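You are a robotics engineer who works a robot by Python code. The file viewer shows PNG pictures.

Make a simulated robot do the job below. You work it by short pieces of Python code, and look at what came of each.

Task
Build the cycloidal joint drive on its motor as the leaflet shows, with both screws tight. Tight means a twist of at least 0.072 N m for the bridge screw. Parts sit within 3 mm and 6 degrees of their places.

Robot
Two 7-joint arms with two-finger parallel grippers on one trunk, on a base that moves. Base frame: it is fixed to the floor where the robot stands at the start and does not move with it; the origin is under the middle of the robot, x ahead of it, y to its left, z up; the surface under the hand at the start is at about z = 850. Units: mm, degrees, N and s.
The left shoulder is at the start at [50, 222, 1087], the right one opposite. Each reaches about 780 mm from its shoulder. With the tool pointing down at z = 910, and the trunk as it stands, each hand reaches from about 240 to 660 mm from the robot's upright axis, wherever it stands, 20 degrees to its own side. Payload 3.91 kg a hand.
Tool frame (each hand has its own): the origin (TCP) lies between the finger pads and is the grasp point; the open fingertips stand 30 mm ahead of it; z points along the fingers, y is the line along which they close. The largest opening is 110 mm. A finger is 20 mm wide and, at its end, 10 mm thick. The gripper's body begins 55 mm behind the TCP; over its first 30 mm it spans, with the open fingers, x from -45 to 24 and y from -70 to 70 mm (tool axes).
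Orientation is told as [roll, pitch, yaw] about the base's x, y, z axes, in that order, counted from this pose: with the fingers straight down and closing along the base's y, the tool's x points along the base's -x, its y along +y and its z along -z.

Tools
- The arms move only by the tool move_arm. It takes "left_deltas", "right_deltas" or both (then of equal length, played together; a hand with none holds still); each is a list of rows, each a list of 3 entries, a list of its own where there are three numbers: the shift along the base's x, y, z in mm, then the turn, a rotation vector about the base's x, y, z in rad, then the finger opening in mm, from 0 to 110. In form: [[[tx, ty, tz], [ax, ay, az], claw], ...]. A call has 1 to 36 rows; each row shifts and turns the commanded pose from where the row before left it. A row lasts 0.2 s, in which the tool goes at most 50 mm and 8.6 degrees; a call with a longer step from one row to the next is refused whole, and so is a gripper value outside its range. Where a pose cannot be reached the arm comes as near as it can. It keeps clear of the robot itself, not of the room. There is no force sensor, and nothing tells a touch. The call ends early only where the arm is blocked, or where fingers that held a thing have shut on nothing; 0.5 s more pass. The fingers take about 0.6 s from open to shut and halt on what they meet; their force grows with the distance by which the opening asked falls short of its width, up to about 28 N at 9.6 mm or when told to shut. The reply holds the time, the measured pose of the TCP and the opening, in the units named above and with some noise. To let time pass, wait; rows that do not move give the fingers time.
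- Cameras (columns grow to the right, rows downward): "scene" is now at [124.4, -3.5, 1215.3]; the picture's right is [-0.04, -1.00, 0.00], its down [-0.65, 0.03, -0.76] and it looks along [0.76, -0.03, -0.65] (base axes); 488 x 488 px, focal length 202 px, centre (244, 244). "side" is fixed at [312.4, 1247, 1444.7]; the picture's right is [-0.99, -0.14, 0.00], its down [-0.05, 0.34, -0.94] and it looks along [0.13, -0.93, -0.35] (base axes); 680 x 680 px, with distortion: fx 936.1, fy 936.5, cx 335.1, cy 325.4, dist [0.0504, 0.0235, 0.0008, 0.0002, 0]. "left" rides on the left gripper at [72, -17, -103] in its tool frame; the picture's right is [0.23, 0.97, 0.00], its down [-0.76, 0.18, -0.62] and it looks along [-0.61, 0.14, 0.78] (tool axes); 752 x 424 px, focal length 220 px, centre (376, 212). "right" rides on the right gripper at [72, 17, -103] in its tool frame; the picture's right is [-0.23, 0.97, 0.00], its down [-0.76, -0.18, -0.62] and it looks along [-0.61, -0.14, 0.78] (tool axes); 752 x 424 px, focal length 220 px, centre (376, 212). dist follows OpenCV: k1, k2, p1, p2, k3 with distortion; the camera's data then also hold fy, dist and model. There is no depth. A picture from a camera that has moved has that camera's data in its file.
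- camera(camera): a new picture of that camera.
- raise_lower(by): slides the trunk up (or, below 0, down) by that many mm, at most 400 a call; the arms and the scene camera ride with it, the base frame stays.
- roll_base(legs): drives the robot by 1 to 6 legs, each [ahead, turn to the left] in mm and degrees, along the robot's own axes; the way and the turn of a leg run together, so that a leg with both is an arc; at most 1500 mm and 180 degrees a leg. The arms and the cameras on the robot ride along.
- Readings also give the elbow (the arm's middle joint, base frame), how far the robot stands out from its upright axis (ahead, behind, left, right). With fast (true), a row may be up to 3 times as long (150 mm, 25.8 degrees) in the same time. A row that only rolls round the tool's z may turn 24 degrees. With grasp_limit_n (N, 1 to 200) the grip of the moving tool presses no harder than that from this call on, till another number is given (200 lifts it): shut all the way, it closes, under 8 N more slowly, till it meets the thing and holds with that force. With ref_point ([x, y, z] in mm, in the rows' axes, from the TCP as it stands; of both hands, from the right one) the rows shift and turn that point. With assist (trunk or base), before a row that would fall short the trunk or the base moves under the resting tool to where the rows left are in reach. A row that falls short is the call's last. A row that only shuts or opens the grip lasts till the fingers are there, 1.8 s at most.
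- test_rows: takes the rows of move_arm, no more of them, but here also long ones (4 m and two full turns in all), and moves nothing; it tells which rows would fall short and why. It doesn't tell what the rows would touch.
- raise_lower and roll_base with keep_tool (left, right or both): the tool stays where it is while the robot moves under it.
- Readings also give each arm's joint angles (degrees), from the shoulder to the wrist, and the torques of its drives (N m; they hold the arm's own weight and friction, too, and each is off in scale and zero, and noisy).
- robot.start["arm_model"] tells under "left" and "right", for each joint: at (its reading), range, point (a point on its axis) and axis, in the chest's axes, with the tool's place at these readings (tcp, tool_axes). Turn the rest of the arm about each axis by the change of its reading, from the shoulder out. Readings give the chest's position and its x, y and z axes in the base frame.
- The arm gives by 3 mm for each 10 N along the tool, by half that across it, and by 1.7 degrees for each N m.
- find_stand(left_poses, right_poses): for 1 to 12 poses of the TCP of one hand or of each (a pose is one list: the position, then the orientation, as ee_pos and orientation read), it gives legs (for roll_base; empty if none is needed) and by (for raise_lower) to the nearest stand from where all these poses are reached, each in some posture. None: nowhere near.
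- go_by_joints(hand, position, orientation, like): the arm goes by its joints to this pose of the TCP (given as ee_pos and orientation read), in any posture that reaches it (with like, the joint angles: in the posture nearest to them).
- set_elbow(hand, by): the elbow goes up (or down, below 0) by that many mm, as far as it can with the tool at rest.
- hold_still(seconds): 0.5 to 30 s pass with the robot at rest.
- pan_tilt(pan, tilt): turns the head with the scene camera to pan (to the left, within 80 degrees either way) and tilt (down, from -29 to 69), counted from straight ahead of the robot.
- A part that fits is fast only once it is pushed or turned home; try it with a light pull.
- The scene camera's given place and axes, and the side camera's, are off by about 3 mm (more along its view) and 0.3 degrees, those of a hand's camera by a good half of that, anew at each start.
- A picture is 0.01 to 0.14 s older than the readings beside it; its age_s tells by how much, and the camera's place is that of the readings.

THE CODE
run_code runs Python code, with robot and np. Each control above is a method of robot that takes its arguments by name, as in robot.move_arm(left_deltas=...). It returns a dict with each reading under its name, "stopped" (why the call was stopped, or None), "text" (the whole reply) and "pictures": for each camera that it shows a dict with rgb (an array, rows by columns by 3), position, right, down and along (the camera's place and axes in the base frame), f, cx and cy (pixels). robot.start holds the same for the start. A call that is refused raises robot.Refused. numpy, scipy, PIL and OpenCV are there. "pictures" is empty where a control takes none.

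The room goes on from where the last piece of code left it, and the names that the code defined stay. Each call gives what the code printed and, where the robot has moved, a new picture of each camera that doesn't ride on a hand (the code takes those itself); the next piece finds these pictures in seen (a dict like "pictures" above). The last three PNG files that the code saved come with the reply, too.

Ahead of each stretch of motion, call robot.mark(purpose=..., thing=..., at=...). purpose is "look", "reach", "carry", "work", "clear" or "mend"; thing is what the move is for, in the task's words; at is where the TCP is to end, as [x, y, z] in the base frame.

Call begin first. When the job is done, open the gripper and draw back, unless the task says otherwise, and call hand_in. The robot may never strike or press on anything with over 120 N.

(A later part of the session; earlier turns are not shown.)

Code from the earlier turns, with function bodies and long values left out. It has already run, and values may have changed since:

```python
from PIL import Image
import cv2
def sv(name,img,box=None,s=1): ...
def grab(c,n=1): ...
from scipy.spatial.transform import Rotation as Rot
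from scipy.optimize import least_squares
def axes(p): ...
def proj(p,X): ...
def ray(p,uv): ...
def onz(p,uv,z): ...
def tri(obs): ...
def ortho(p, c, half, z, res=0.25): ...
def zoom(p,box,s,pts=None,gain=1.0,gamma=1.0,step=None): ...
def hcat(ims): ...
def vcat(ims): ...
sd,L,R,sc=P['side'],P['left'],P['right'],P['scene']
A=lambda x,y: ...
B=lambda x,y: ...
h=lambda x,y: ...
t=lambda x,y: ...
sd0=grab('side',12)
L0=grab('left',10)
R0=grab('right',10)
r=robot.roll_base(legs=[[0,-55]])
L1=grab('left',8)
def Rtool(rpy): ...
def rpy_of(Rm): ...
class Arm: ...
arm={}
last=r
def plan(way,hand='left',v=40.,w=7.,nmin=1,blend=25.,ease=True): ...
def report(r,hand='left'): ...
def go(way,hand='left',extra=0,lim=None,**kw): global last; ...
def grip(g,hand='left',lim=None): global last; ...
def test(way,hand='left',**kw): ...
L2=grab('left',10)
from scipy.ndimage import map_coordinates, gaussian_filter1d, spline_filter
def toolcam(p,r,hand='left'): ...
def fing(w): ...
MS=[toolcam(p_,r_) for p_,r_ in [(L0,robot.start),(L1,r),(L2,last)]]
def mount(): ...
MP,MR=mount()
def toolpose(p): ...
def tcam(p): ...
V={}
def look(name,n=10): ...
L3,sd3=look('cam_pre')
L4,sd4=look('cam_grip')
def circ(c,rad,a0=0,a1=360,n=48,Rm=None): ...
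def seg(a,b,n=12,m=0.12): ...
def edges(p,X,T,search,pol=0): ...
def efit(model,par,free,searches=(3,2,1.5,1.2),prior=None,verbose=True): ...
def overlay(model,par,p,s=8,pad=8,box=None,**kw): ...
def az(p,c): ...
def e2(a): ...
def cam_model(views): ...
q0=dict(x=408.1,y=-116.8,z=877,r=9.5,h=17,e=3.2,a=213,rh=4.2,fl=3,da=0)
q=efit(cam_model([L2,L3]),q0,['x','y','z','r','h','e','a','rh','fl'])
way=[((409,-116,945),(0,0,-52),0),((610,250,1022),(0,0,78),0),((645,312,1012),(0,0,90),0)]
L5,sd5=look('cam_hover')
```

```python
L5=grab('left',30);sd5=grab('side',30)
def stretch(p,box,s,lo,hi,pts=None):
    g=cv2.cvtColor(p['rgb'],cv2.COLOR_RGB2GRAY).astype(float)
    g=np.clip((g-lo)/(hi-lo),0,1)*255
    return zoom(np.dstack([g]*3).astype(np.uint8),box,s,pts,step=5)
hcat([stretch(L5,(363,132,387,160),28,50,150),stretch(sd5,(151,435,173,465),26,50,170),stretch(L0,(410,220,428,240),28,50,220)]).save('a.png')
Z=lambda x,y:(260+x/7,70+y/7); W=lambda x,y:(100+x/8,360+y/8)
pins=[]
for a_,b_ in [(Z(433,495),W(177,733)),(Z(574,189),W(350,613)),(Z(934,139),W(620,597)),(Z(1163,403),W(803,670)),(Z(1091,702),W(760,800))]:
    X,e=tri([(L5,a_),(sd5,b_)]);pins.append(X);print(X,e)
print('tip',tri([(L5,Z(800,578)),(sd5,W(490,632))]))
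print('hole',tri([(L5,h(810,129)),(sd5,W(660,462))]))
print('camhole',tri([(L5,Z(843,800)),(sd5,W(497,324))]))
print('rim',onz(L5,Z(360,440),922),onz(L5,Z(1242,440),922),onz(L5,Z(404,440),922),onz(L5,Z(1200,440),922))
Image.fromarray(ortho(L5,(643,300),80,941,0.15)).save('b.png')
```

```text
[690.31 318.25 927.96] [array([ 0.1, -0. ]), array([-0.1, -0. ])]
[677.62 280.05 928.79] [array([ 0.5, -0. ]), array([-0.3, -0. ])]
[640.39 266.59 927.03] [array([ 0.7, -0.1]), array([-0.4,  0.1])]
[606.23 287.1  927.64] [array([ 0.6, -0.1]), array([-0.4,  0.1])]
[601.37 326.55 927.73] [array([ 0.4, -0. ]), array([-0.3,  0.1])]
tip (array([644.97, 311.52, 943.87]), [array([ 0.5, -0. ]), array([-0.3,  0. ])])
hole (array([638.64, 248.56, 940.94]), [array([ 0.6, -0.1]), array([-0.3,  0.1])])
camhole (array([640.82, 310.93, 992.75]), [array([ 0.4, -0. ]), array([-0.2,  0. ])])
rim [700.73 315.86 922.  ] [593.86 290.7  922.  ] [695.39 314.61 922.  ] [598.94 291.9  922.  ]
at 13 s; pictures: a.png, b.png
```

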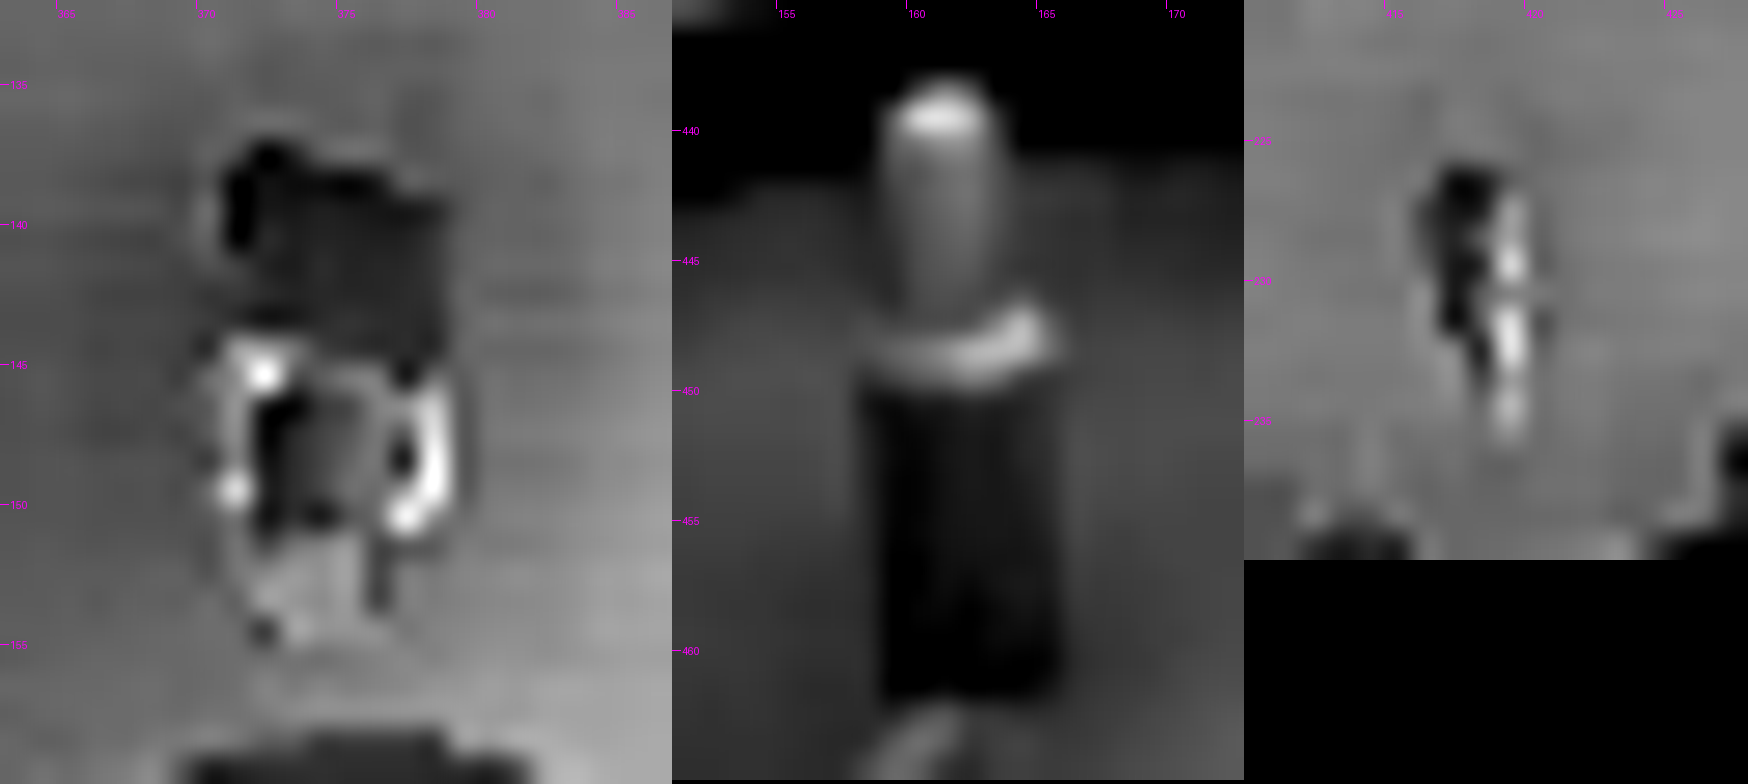

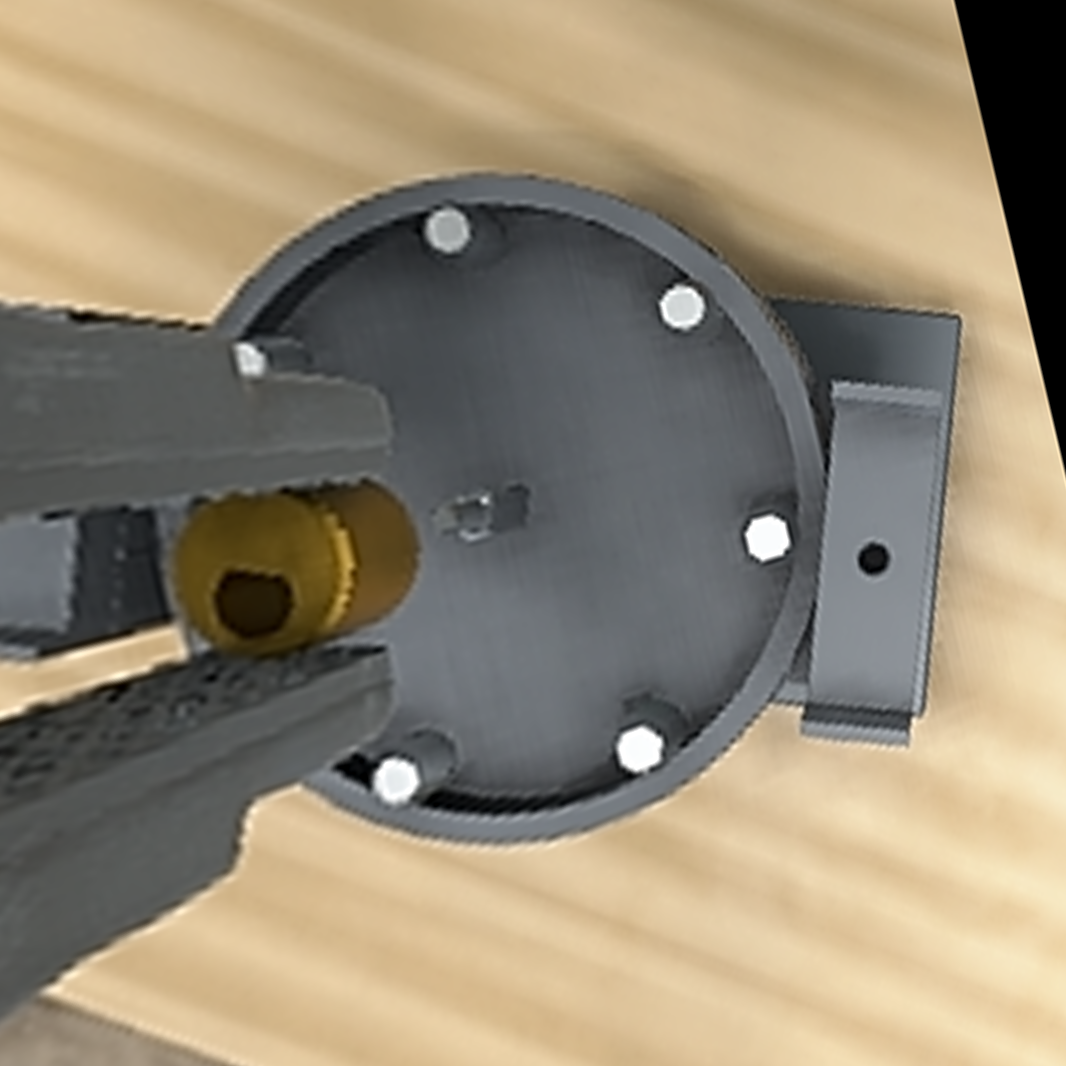

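```python
def adj(p,q,pre):
    if pre+'x' not in q: return p
    if '_f' not in p: edges(p,*circ((0,0,0),1,n=4),1)
    o=dict(p);o['position']=p['position']+np.array([q[pre+k] for k in 'xyz'])
    Rm=Rot.from_rotvec(np.radians([q.get(pre+k,0) for k in 'abc'])).as_matrix()
    for k in ['right','down','along']:o[k]=Rm@p[k]
    return o
def polymask(p,polys,dil=2):
    m=np.zeros(p['rgb'].shape[:2],np.uint8)
    for pl in polys: cv2.fillPoly(m,[np.round(np.array(pl)-0.5).astype(np.int32)],1)
    if dil: m=cv2.dilate(m,np.ones((2*dil+1,2*dil+1),np.uint8))
    if '_f' not in p: edges(p,*circ((0,0,0),1,n=4),1)
    o=dict(p);o['mask']=m>0;return o
def hull(p,X): return cv2.convexHull(proj(p,np.array(X,float)).astype(np.float32))[:,0]
def finger_pts(w):
    o=[]
    for s in(-1,1):
        o.append([[x,s*(w/2+y),z] for x in(-10,10) for y in(0.5,12) for z in(30,5)])
        o.append([[x,s*(w/2+y),z] for x in(-10,10) for y in(0.5,17) for z in(8,-50)])
    return np.array(o,float)
def fingerpolys(w):
    tc=tcam(L5);return [hull(tc,X) for X in finger_pts(w)]+[[(205,218),(545,270),(752,424),(0,424)]]
def housing_curves(p,q,kind):
    c=np.array([q['hx'],q['hy'],0]);o=[];ex=e2(q['ha']);ey=e2(q['ha']+90);ez=np.array([0,0,1.])
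    zr=q['hz']+q['dzr'];zl=q['hz']+q['dzl']
    if kind=='L':
        o.append((p,*circ(c+ez*zr,q['ro'],n=90)));o.append((p,*circ(c+ez*zr,q['ri'],n=90)))
        for k in range(7):o.append((p,*circ(c+ez*q['hz']+q['rp']*e2(q['ha']+k*360/7),q['rpt'],n=16)))
    else:
        o.append((p,*circ(c+ez*zr,q['ro'],150,390,60)));o.append((p,*circ(c+ez*zr,q['ri'],200,375,50)))
    for s in(1,-1):
        b=c+ez*zl+s*q['lh']*ex
        o.append((p,*circ(b,q['rhole'],n=16)))
        for d in('li','lo'):
            b=c+ez*zl+s*q[d]*ex;o.append((p,*seg(b-21*ey,b+21*ey,16,.05)))
    return o
def hmodel(vs):
    return lambda q:sum([housing_curves(adj(p,q,pre),q,k) for p,pre,k in vs],[])
H0=dict(hx=645.0,hy=311.7,hz=927.7,ha=-95.7,dzr=-4,dzl=13.3,ro=55.3,ri=50.3,rp=45.6,rpt=3.5,lh=63.7,li=56,lo=72,rhole=2.2)
L5m=polymask(L5,fingerpolys(18)+[[(361,157),(392,157),(392,197),(361,197)]])
sd5m=polymask(sd5,[[(150,395),(169,395),(169,418),(150,418)]],1)
hm=hmodel([(L5m,'v5','L'),(sd0,'s','S')])
H0.update(sx=0,sy=0,sz=0)
Hq=efit(hm,H0,list(H0),prior=dict(sx=2,sy=.01,sz=.01))
hcat([overlay(hm,Hq,L5,6,box=(300,30,460,230)),overlay(hm,Hq,sd0,8,box=(105,405,220,500))]).save('a.png')
def shaft_pts(q,a):
    c=np.array([q['hx'],q['hy'],0]);o=[]
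    for z in(915.5,932.5):
        o.append(circ(c+[0,0,z],4,a+50,a+310,20)[0]);o.append(seg(c+[0,0,z]+4*e2(a-50),c+[0,0,z]+4*e2(a+50),8,0)[0])
    return np.concatenate(o)
hcat([stretch(L5,(363,132,387,160),24,50,150,proj(L5,shaft_pts(Hq,a))) for a in(-95.7,-5.7)]+[stretch(sd5,(151,435,173,465),24,50,170,proj(adj(sd5,Hq,'s'),shaft_pts(Hq,-95.7)))]).save('b.png')
```

```text
n 430 rms 0.32 hx=645.19(0.04) hy=312.19(0.05) hz=928.27(0.21) ha=-95.47(0.05) dzr=-3.32(0.21) dzl=12.77(0.23) ro=55.10(0.06) ri=50.07(0.05) rp=45.69(0.06) rpt=3.50(0.04) lh=63.63(0.09) li=55.72(0.07) lo=73.42(0.07) rhole=2.33(0.05) sx=0.92(0.14) sy=0.00(0.02) sz=-0.00(0.02)
at 13 s; pictures: a.png, b.png
```

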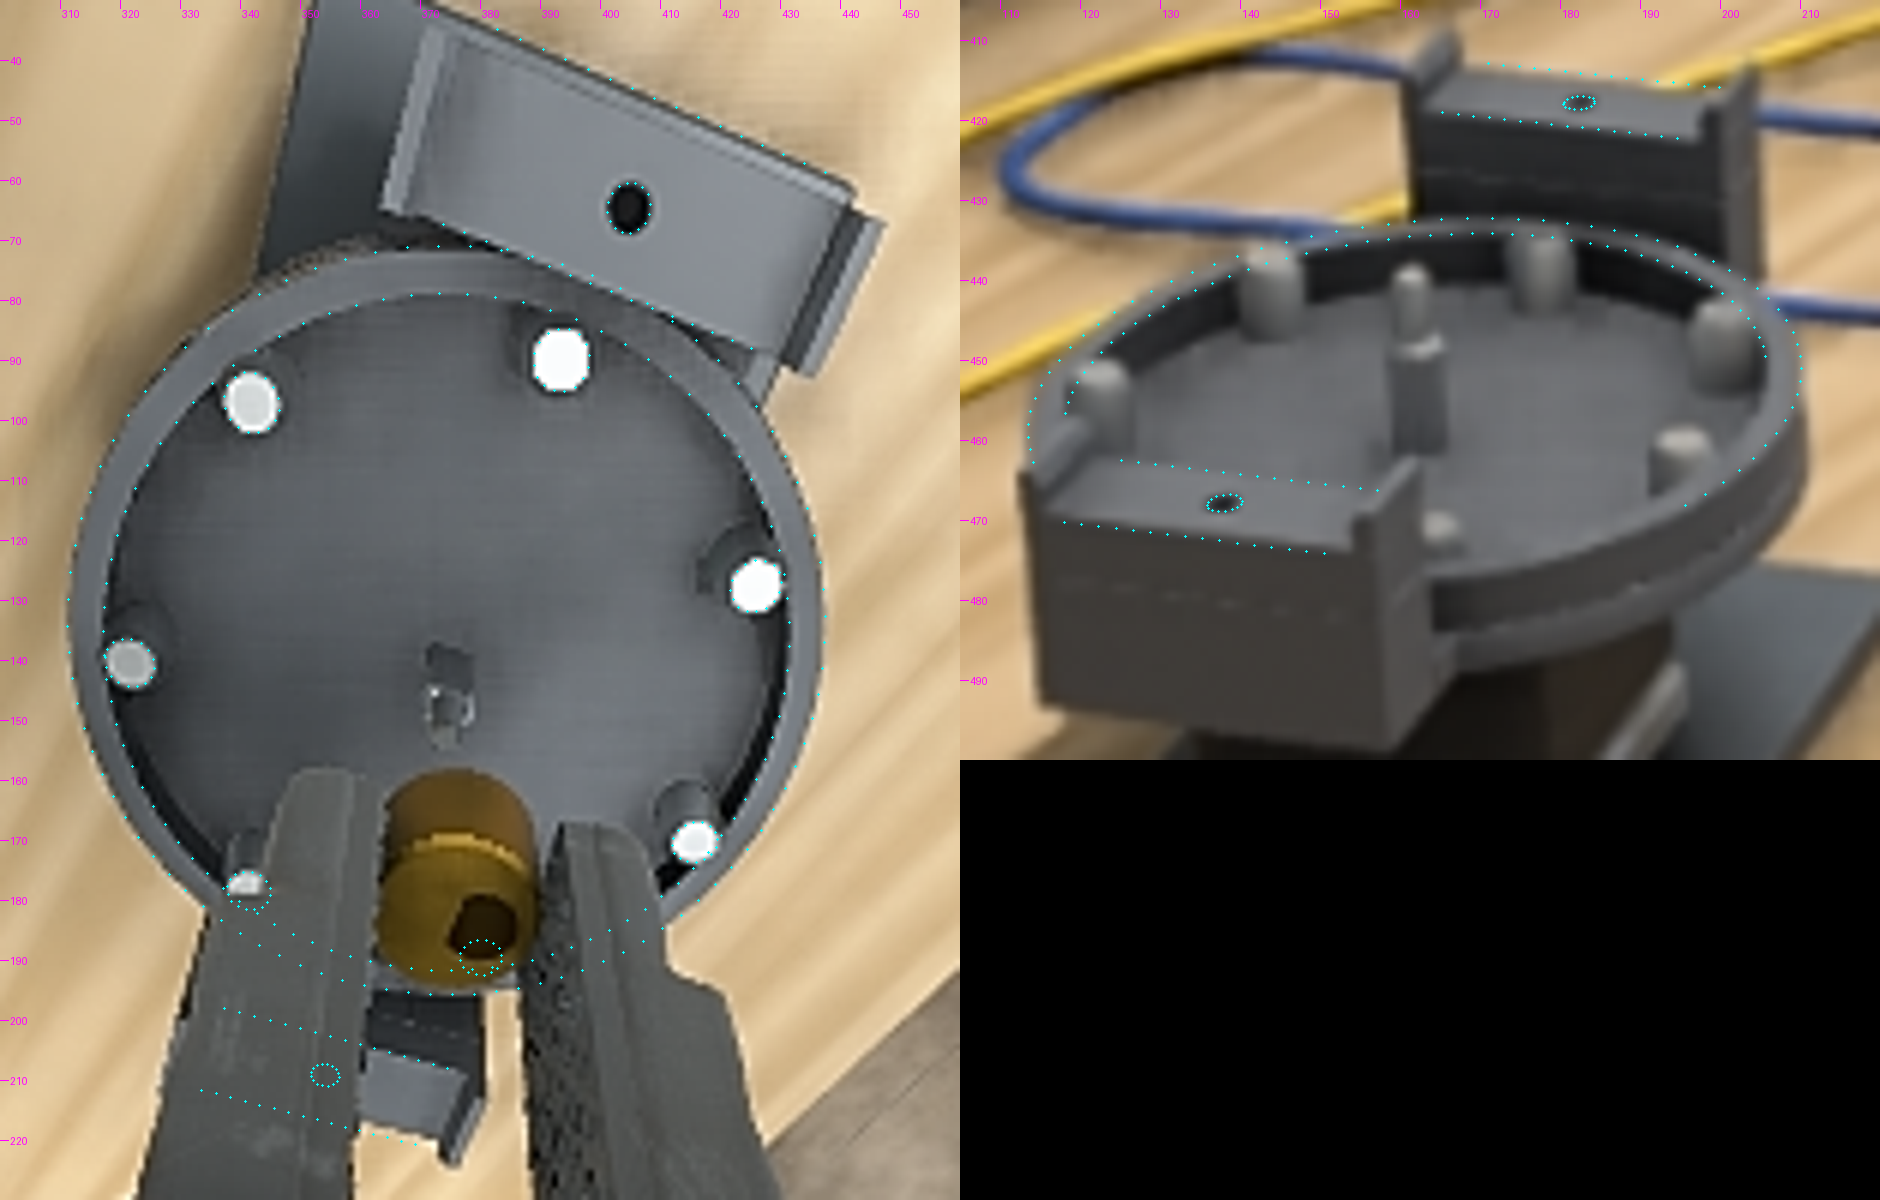

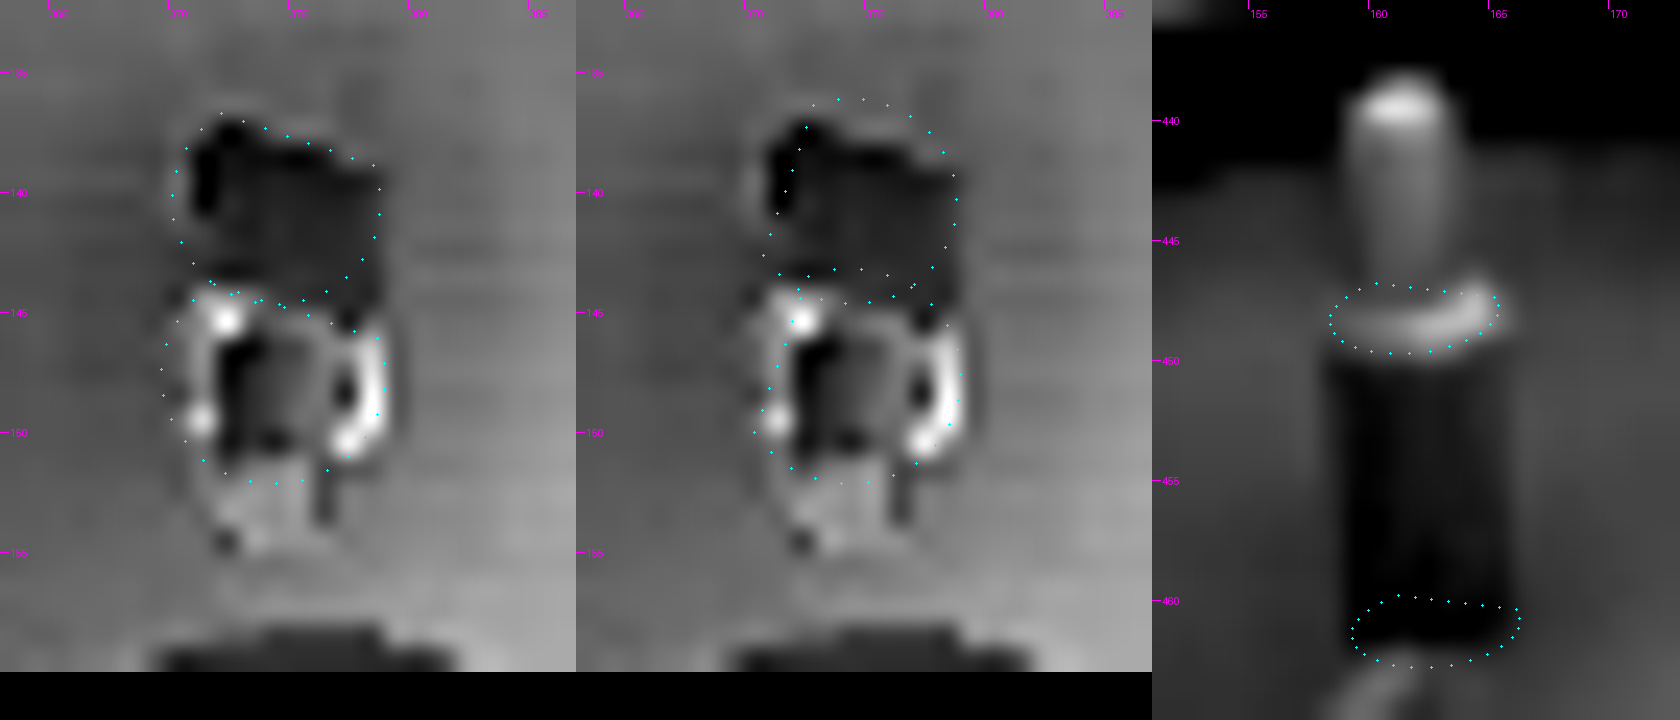

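```python
Hq['lo']=71.4
Hq=efit(hm,Hq,[k for k in H0 if k not in('sy','sz')],searches=(1.2,1.2,1))
def cam_curves(p,q,kind='L',pre='c'):
    o=[];c=np.array([q[pre+'x'],q[pre+'y'],q[pre+'z']]);a=q[pre+'a'];hc=c-q['e']*e2(a);A_=az(p,c)
    al=np.degrees(np.arccos(min(q['fl']/q['rh'],0.99)))
    o.append((p,*circ(c,q['rt'],A_+110,A_+250,20)))
    o.append((p,*circ(c-[0,0,q['h']],q['r'],A_-85,A_+85,28)))
    for s in(-1,1):
        b=c+q['r']*e2(A_+s*np.degrees(np.arccos(q['r']/np.linalg.norm((p['position']-c)[:2]))))
        o.append((p,*seg(b-[0,0,2],b-[0,0,q['h']],8)))
    o.append((p,*circ(hc,q['rh'],a+al+12,a+360-al-12,24)))
    o.append((p,*seg(hc+q['rh']*e2(a-al),hc+q['rh']*e2(a+al),8,.2)))
    return o
L5f=polymask(L5,fingerpolys(18),0)
sd5f=polymask(sd5,[[(163.5,380),(180,380),(180,413),(164,413)],[(135,380),(153.5,380),(153,411),(135,411)]],0)
cm=lambda q:cam_curves(L5f,q)+cam_curves(adj(sd5f,Hq,'s'),q)
C0=dict(cx=643.9,cy=311.1,cz=993,ca=-5,e=3,rt=8.9,r=9.5,h=18,rh=4.1,fl=2.8)
Cq=efit(cm,C0,list(C0),searches=(2,1.5,1.2))
hcat([overlay(cm,Cq,L5,16,gamma=.7),overlay(cm,Cq,sd5,20,gamma=.7)]).save('a.png')
t5,R5=toolpose(L5)
print('cam top in tool',R5.T@(np.array([Cq['cx'],Cq['cy'],Cq['cz']])-t5))
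for yw in(2,0,-2,-4):
    test([((646,310,988),(0,0,yw),0)],w=8.3)
```

```text
n 427 rms 0.24 hx=645.18(0.03) hy=312.22(0.04) hz=928.18(0.15) ha=-95.48(0.04) dzr=-3.22(0.15) dzl=12.85(0.17) ro=55.08(0.05) ri=50.08(0.04) rp=45.70(0.04) rpt=3.50(0.03) lh=63.66(0.06) li=55.74(0.05) lo=71.89(0.05) rhole=2.33(0.04) sx=0.87(0.10)
n 120 rms 0.22 cx=644.13(0.06) cy=311.26(0.07) cz=992.68(0.07) ca=-2.73(1.70) e=2.90(0.09) rt=9.75(0.12) r=9.57(0.07) h=17.28(0.13) rh=4.12(0.04) fl=2.88(0.10)
cam top in tool [ 0.06 -0.58 19.23]
13 every row is in reach
13 every row is in reach
14 every row is in reach
14 every row is in reach
at 13 s; pictures: scene, side, a.png
```

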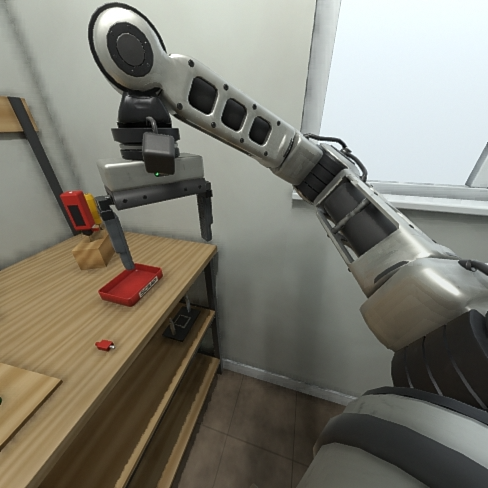

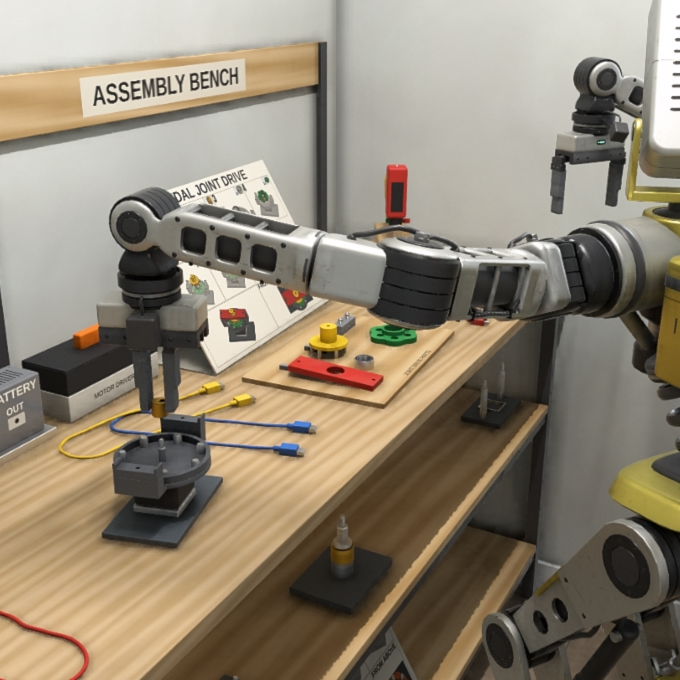

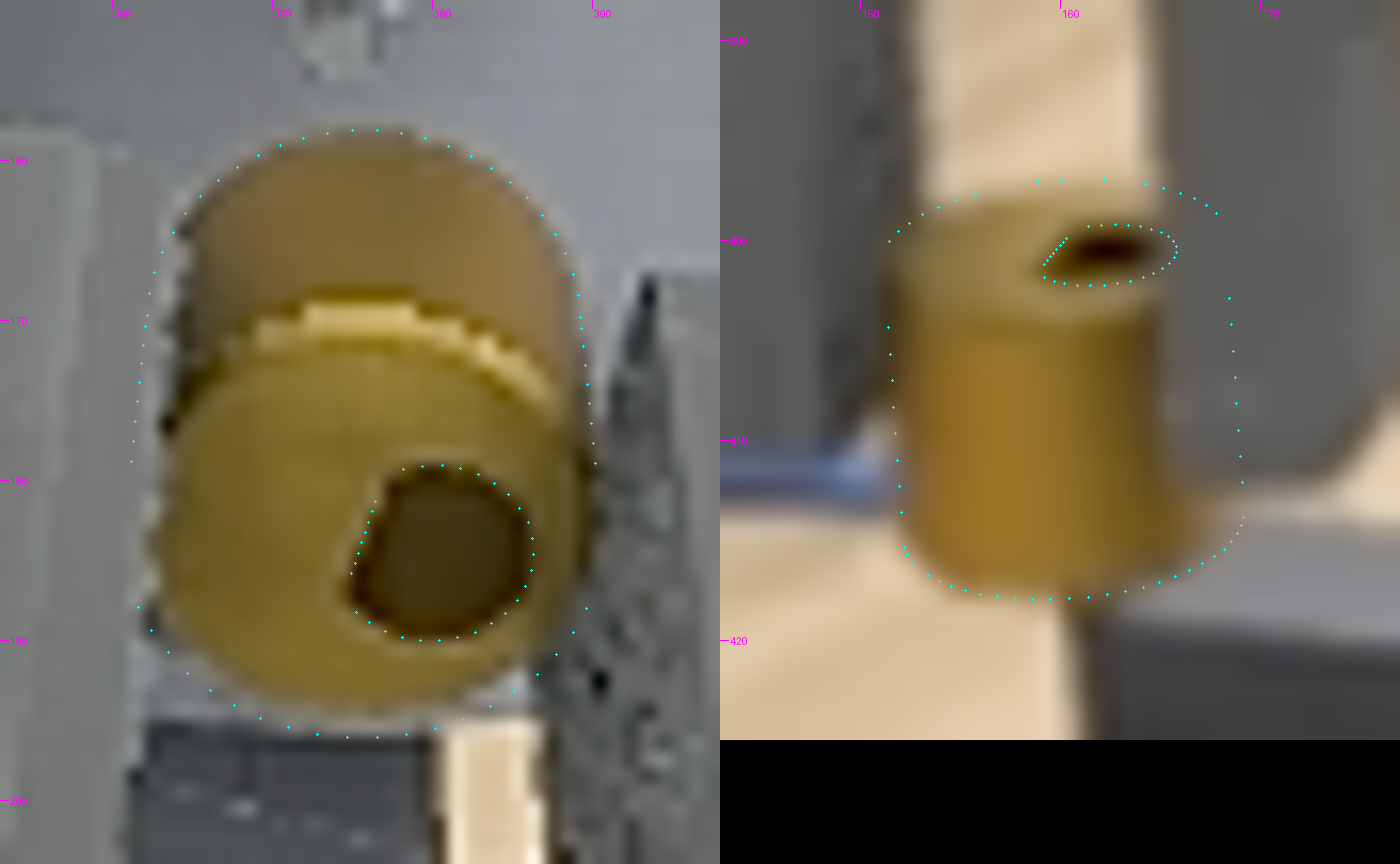

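```python
go([((646.5,310.6,985),(0,0,-0.8),0)],w=8.3)
L6,sd6=look('cam_low',16)
def rot_about(p,c,rv,dt):
    Rm=Rot.from_rotvec(np.radians(rv)).as_matrix();o=dict(p)
    o['position']=c+Rm@(p['position']-c)+dt
    for k in ['right','down','along']:o[k]=Rm@p[k]
    return o
HC=np.array([Hq['hx'],Hq['hy'],Hq['hz']])
def locate(p,polys,tilt=0.1):
    """hand camera pose relative to the fitted housing"""
    pm=polymask(p,polys);c=toolpose(p)[0]
    mk=lambda pp,q:rot_about(pp,c,[q['a'],q['b'],q['c']],np.array([q['x'],q['y'],q['z']]))
    q=efit(lambda q:housing_curves(mk(pm,q),Hq,'L'),dict(x=0,y=0,z=0,a=0,b=0,c=0),list('xyzabc'),searches=(2.5,1.5,1.2),prior=dict(a=tilt/3,b=tilt/3))
    o=mk(p,q);t_,R_=toolpose(o);print('tool in housing frame',t_,rpy_of(R_),'minus cmd',t_-arm['left'].p)
    return o
SA=lambda s:adj(s,Hq,'s')
L6c=locate(L6,fingerpolys(18)+[[(361,157),(392,157),(392,197),(361,197)]])
t6,R6=toolpose(L6c)
hole_t=R5.T@(np.array([Cq['cx'],Cq['cy'],Cq['cz']])-Cq['e']*e2(Cq['ca'])-t5);cam_t=R5.T@(np.array([Cq['cx'],Cq['cy'],Cq['cz']])-t5)
print('hole',t6+R6@hole_t,'shaft',HC)
c6=t6+R6@cam_t
C6=dict(Cq,cx=c6[0],cy=c6[1],cz=c6[2],ca=-95.5,rt=8.9)
hcat([overlay(lambda q:housing_curves(L6c,Hq,'L')+cam_curves(L6c,q),C6,L6,6,box=(280,70,470,230),gamma=.8),overlay(lambda q:cam_curves(SA(sd6),q),C6,sd6,16,box=(140,410,185,470),gamma=.8)]).save('a.png')
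```

```text
t 16.5 stopped None | cmd [646.5 310.6 985. ] [ 0.   0.  -0.8] | meas [645.4, 311.1, 983.4] [0.0, 0.0, -0.5] w 18.0 | d [-1.1  0.5 -1.6]
   q [70.3, 118.4, -68.0, 72.2, -82.5, 97.1, -170.4] tau [-2.23, 6.6, 7.75, -0.51, -0.09, -0.02, 0.0] elbow [362.4, 341.6, 1134.4] chest [0.2, -0.7, 1086.6]
cam_low tool by camera [644.09 310.61 984.04] [-0.01 -0.01 -0.57] minus cmd [-2.41  0.01 -0.96] [-0.01 -0.01  0.23]
n 297 rms 0.27 x=1.73(0.05) y=1.01(0.05) z=0.02(0.06) a=0.00(0.04) b=0.00(0.04) c=-0.11(0.04)
tool in housing frame [645.82 311.62 984.06] [-0.01 -0.01 -0.69] minus cmd [-0.68  1.02 -0.94]
hole [645.93 313.93 964.83] shaft [645.18 312.22 928.18]
at 16 s; pictures: scene, side, a.png
```

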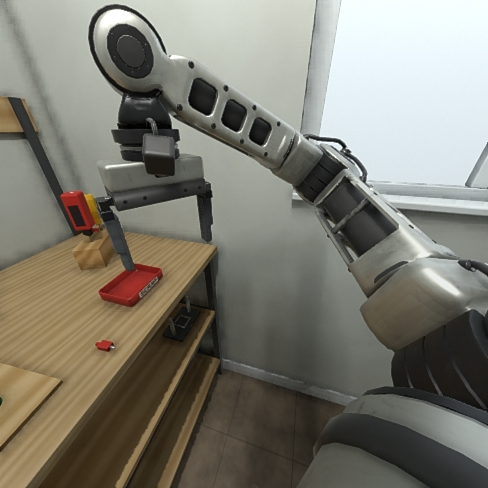

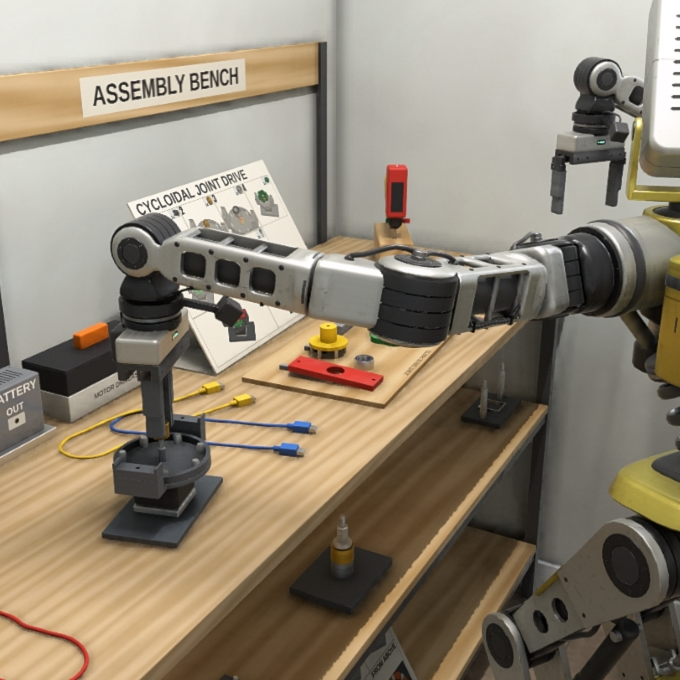

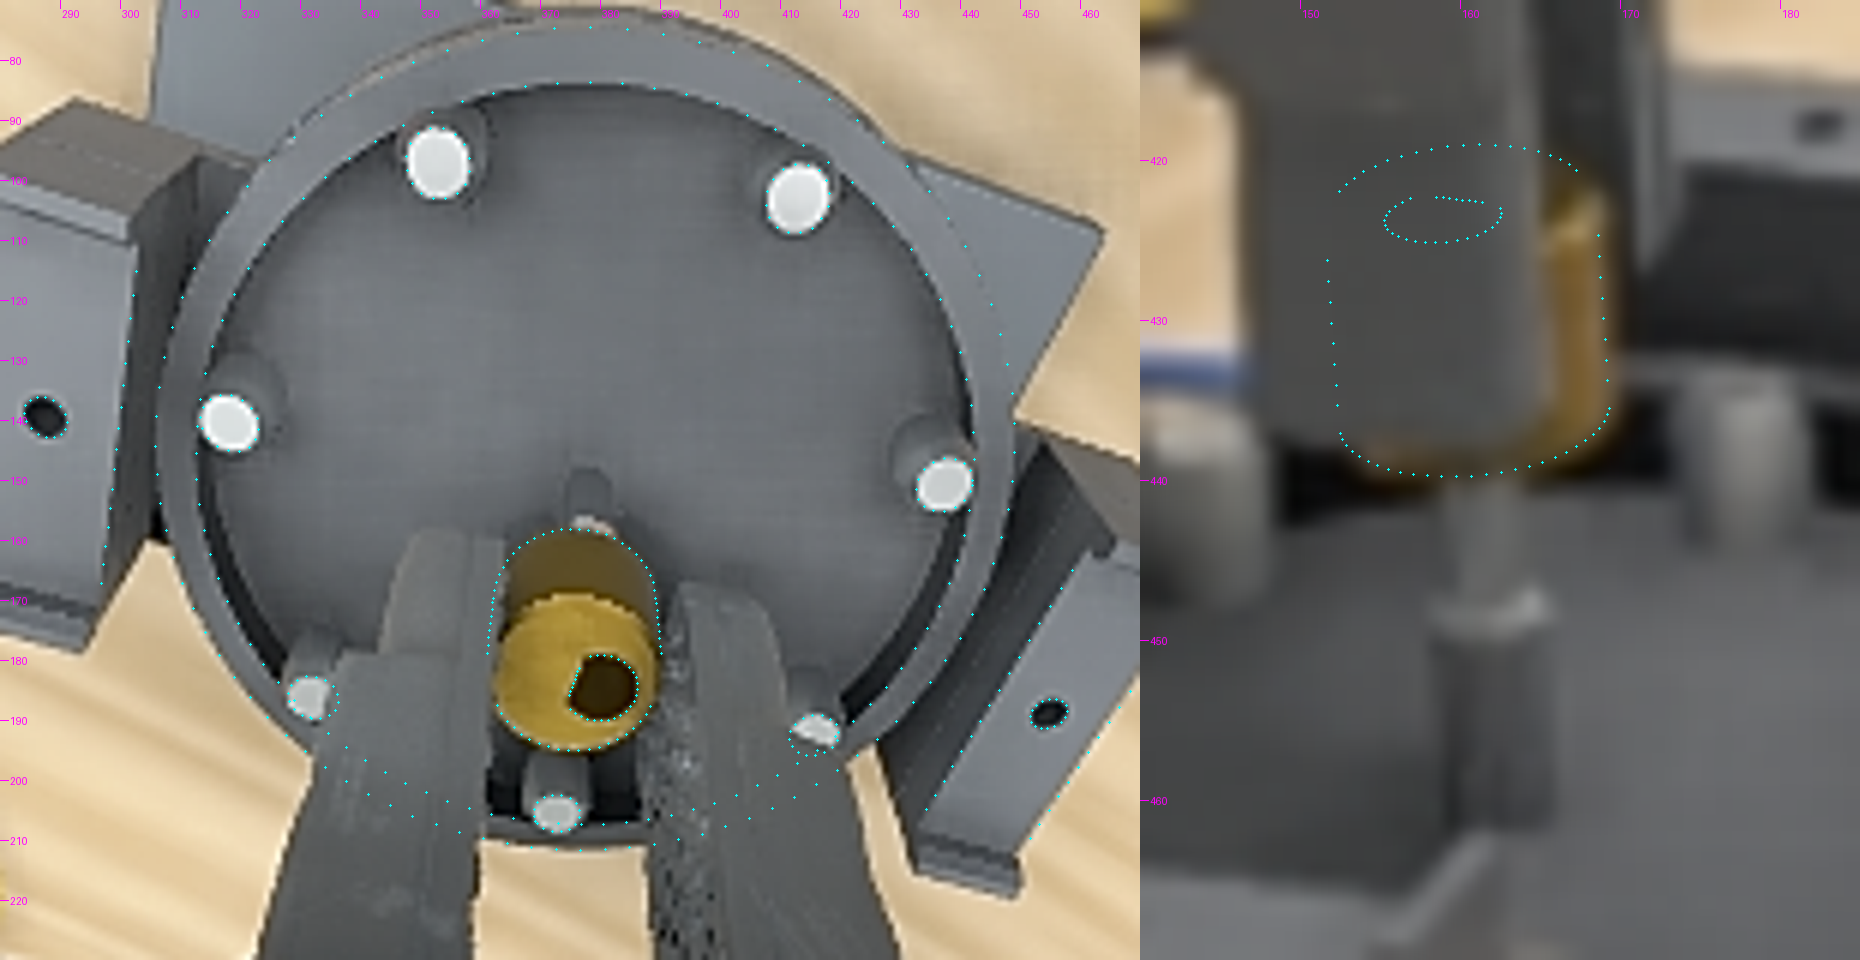

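```python
campoly=[[(361,157),(392,157),(392,197),(361,197)]]
L6m=polymask(L6,fingerpolys(18)+campoly);L6f=polymask(L6,fingerpolys(18),0)
sd6f=polymask(sd6,[[(140,400),(165.5,400),(166,436),(162,438.6),(140,438.6)]],0)
def hand_adj(p,q,pre):
    t_,R_=toolpose(p)
    o=rot_about(p,np.array(p['position']),R_@np.array([q['ma'],q['mb'],0]),np.zeros(3))
    rv=[q[pre+k] for k in 'abc'];dt=np.array([q[pre+k] for k in 'xyz'])
    return rot_about(o,t_,rv,dt),t_+dt,Rot.from_rotvec(np.radians(rv)).as_matrix()@R_
def side_adj(p,q):
    if '_f' not in p: edges(p,*circ((0,0,0),1,n=4),1)
    return rot_about(p,HC,[q['sa'],q['sb'],q['sc']],np.array([q['sx'],q['sy'],q['sz']]))
def housing_curves(p,q,kind):
    c=np.array([q['hx'],q['hy'],0]);o=[];ex=e2(q['ha']);ey=e2(q['ha']+90);ez=np.array([0,0,1.])
    zr=q['hz']+q['dzr'];zl=q['hz']+q['dzl'];A_=az(p,c)
    if kind=='L':
        o.append((p,*circ(c+ez*zr,q['ro'],A_+45,A_+315,n=70)));o.append((p,*circ(c+ez*zr,q['ri'],n=90)))
        for k in range(7):o.append((p,*circ(c+ez*q['hz']+q['rp']*e2(q['ha']+k*360/7),q['rpt'],n=16)))
    else:
        o.append((p,*circ(c+ez*zr,q['ro'],150,390,60)));o.append((p,*circ(c+ez*zr,q['ri'],200,375,50)))
    for s in(1,-1):
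        b=c+ez*zl+s*q['lh']*ex
        o.append((p,*circ(b,q['rhole'],n=16)))
        for d in('li','lo'):
            b=c+ez*zl+s*q[d]*ex;o.append((p,*seg(b-21*ey,b+21*ey,16,.05)))
    return o
def joint(q):
    o=housing_curves(side_adj(sd0,q),q,'S')
    for Lm,Lf,sf,pre in[(L5m,L5f,sd5f,'v5'),(L6m,L6f,sd6f,'v6')]:
        o+=housing_curves(hand_adj(Lm,q,pre)[0],q,'L')
        p,t_,R_=hand_adj(Lf,q,pre);c=t_+R_@np.array([q['tx'],q['ty'],q['tz']])
        qq=dict(q,cx=c[0],cy=c[1],cz=c[2],ca=rpy_of(R_)[2]+q['ta'])
        o+=cam_curves(p,qq)+cam_curves(side_adj(sf,q),qq)
    return o
J0=dict(Hq);J0.update({k:Cq[k] for k in['e','r','h','rh','fl']},rt=8.9,tx=0.06,ty=-.58,tz=19.2,ta=-94.7,ma=0,mb=0,sa=0,sb=0,sc=0)
for pre in('v5','v6'):J0.update({pre+k:0 for k in 'xyzabc'})
J0.update(v6x=1.7,v6y=1.0)
pr=dict(ma=.2,mb=.2,sa=.3,sb=.3,sc=.3,sx=5,sy=5,sz=5,v5a=.05,v5b=.05,v6a=.05,v6b=.05)
J=efit(joint,J0,[k for k in J0 if k not in('hx','hy','hz','ha')],searches=(1.3,1.2,1),prior=pr)
p,t_,R_=hand_adj(L6,J,'v6');c=t_+R_@np.array([J['tx'],J['ty'],J['tz']]);a_=rpy_of(R_)[2]+J['ta']
print('hole',c-J['e']*e2(a_),'bottom',c[2]-J['h'],a_)
hcat([overlay(joint,J,sd5,14,box=(140,390,185,450),gamma=.8),overlay(joint,J,sd6,14,box=(140,410,185,470),gamma=.8),overlay(joint,J,L6,14,box=(355,145,400,205),gamma=.8)]).save('a.png')
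```

```text
n 924 rms 0.20 dzr=-3.24(0.08) dzl=12.93(0.10) ro=55.60(0.25) ri=50.61(0.23) rp=46.22(0.21) rpt=3.51(0.02) lh=64.36(0.29) li=56.37(0.26) lo=72.36(0.33) rhole=2.32(0.03) sx=0.91(1.45) sy=-0.04(4.12) sz=0.08(2.26) e=2.94(0.07) r=9.70(0.07) h=17.31(0.12) rh=4.18(0.04) fl=2.84(0.06) rt=9.23(0.09) tx=-0.98(0.39) ty=-0.13(0.18) tz=20.96(0.59) ta=-96.57(1.22) ma=-0.09(0.07) mb=-0.07(0.07) sa=-0.23(0.05) sb=0.10(0.06) sc=-0.05(0.10) v5x=0.57(0.20) v5y=-0.97(0.40) v5z=1.93(0.86) v5a=-0.02(0.05) v5b=0.04(0.06) v5c=-0.04(0.04) v6x=0.77(0.38) v6y=0.61(0.19) v6z=1.47(0.74) v6a=-0.03(0.06) v6b=-0.02(0.05) v6c=-0.10(0.03)
hole [646.21 313.98 964.55] bottom 947.2418643229583 -97.24180948040357
at 16 s; pictures: a.png
```

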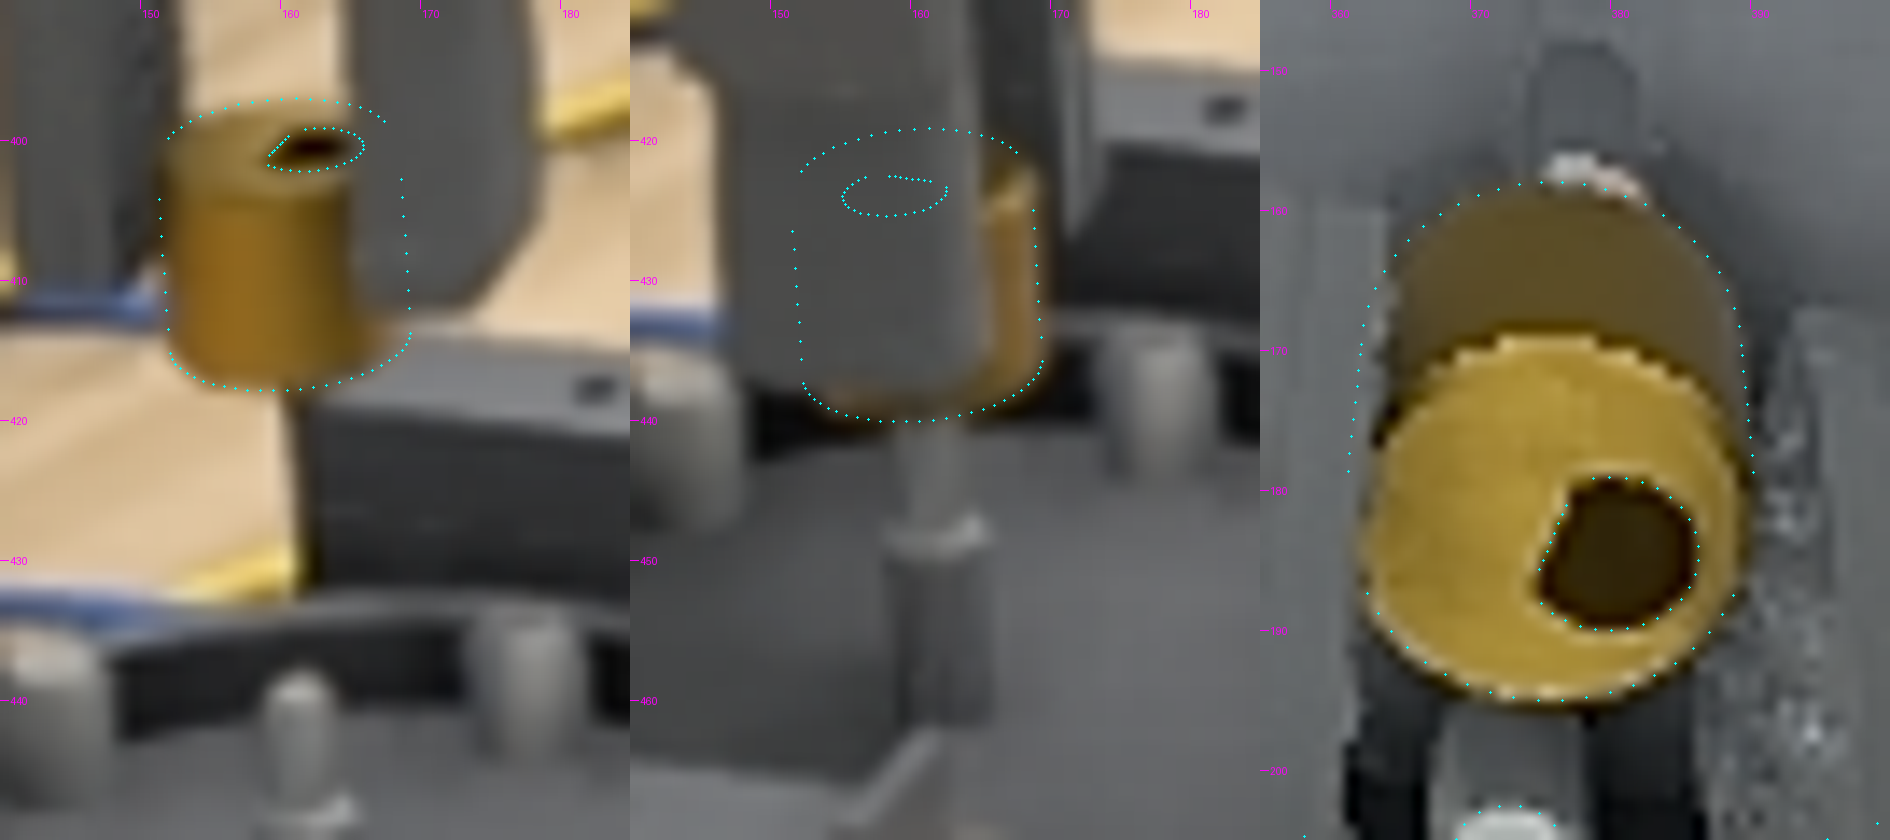

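```python
Hq.update({k:J[k] for k in Hq})
def SA(s): return side_adj(s,J)
def locate(p,polys,tilt=0.1):
    pm=polymask(p,polys)
    q0=dict(vx=0,vy=0,vz=1.5,va=0,vb=0,vc=0,ma=J['ma'],mb=J['mb'])
    q=efit(lambda q:housing_curves(hand_adj(pm,q,'v')[0],Hq,'L'),q0,['v'+k for k in 'xyzabc'],searches=(3,2,1.5,1.2),prior=dict(va=tilt,vb=tilt))
    o,t_,R_=hand_adj(p,q,'v');print('tool in housing frame',t_,rpy_of(R_),'minus cmd',t_-arm['left'].p)
    return o,t_,R_
def cam_state(p):
    o,t_,R_=locate(p,fingerpolys(18)+campoly)
    pf=polymask(o,fingerpolys(18),0)
    c=t_+R_@np.array([J['tx'],J['ty'],J['tz']]);a_=rpy_of(R_)[2]-95.5
    print('predicted hole',c-J['e']*e2(a_)-[HC[0],HC[1],0],'bottom',c[2]-J['h'],a_)
    q=efit(lambda q:cam_curves(pf,q),dict(J,cx=c[0],cy=c[1],cz=c[2],ca=a_),['cx','cy','ca'],searches=(2.5,1.5,1.2));print('pred',c)
    return o
a=arm['left']
go([((645.5,308.85,983),(0,0,0),0),((645.5,308.85,972.5),None,0)],v=4,blend=1)
L7,sd7=look('cam_pilot',12)
L7c=cam_state(L7)
hcat([zoom(L7,(345,135,410,205),12,gamma=.8),zoom(sd7,(135,415,190,475),14,gamma=.8)]).save('a.png')
```

```text
t 18.1 stopped None | cmd [645.5  308.85 972.5 ] [0. 0. 0.] | meas [645.5, 308.8, 973.4] [0.0, 0.0, -0.1] w 18.0 | d [ 0.   -0.05  0.9 ]
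   q [70.8, 118.8, -70.6, 73.5, -81.9, 95.0, -169.4] tau [-1.29, 6.93, 6.98, -0.29, -0.07, -0.12, -0.09] elbow [359.8, 342.6, 1135.3] chest [0.2, -0.7, 1086.6]
cam_pilot tool by camera [644.59 308.95 971.9 ] [ 0.02  0.03 -0.12] minus cmd [-0.91  0.1  -0.6 ] [ 0.02  0.03 -0.12]
n 287 rms 0.21 vx=-0.49(0.05) vy=0.43(0.06) vz=1.71(0.04) va=-0.09(0.06) vb=0.04(0.06) vc=-0.13(0.03)
tool in housing frame [644.1  309.38 973.61] [-0.07  0.07 -0.25] minus cmd [-1.4   0.53  1.11]
predicted hole [  0.16  -0.08 952.64] bottom 935.3373467662395 -95.7522192300581
n 71 rms 0.24 cx=645.09(0.05) cy=309.25(0.04) ca=-97.32(1.44)
pred [645.05 309.23 952.64]
at 18 s; pictures: scene, side, a.png
```

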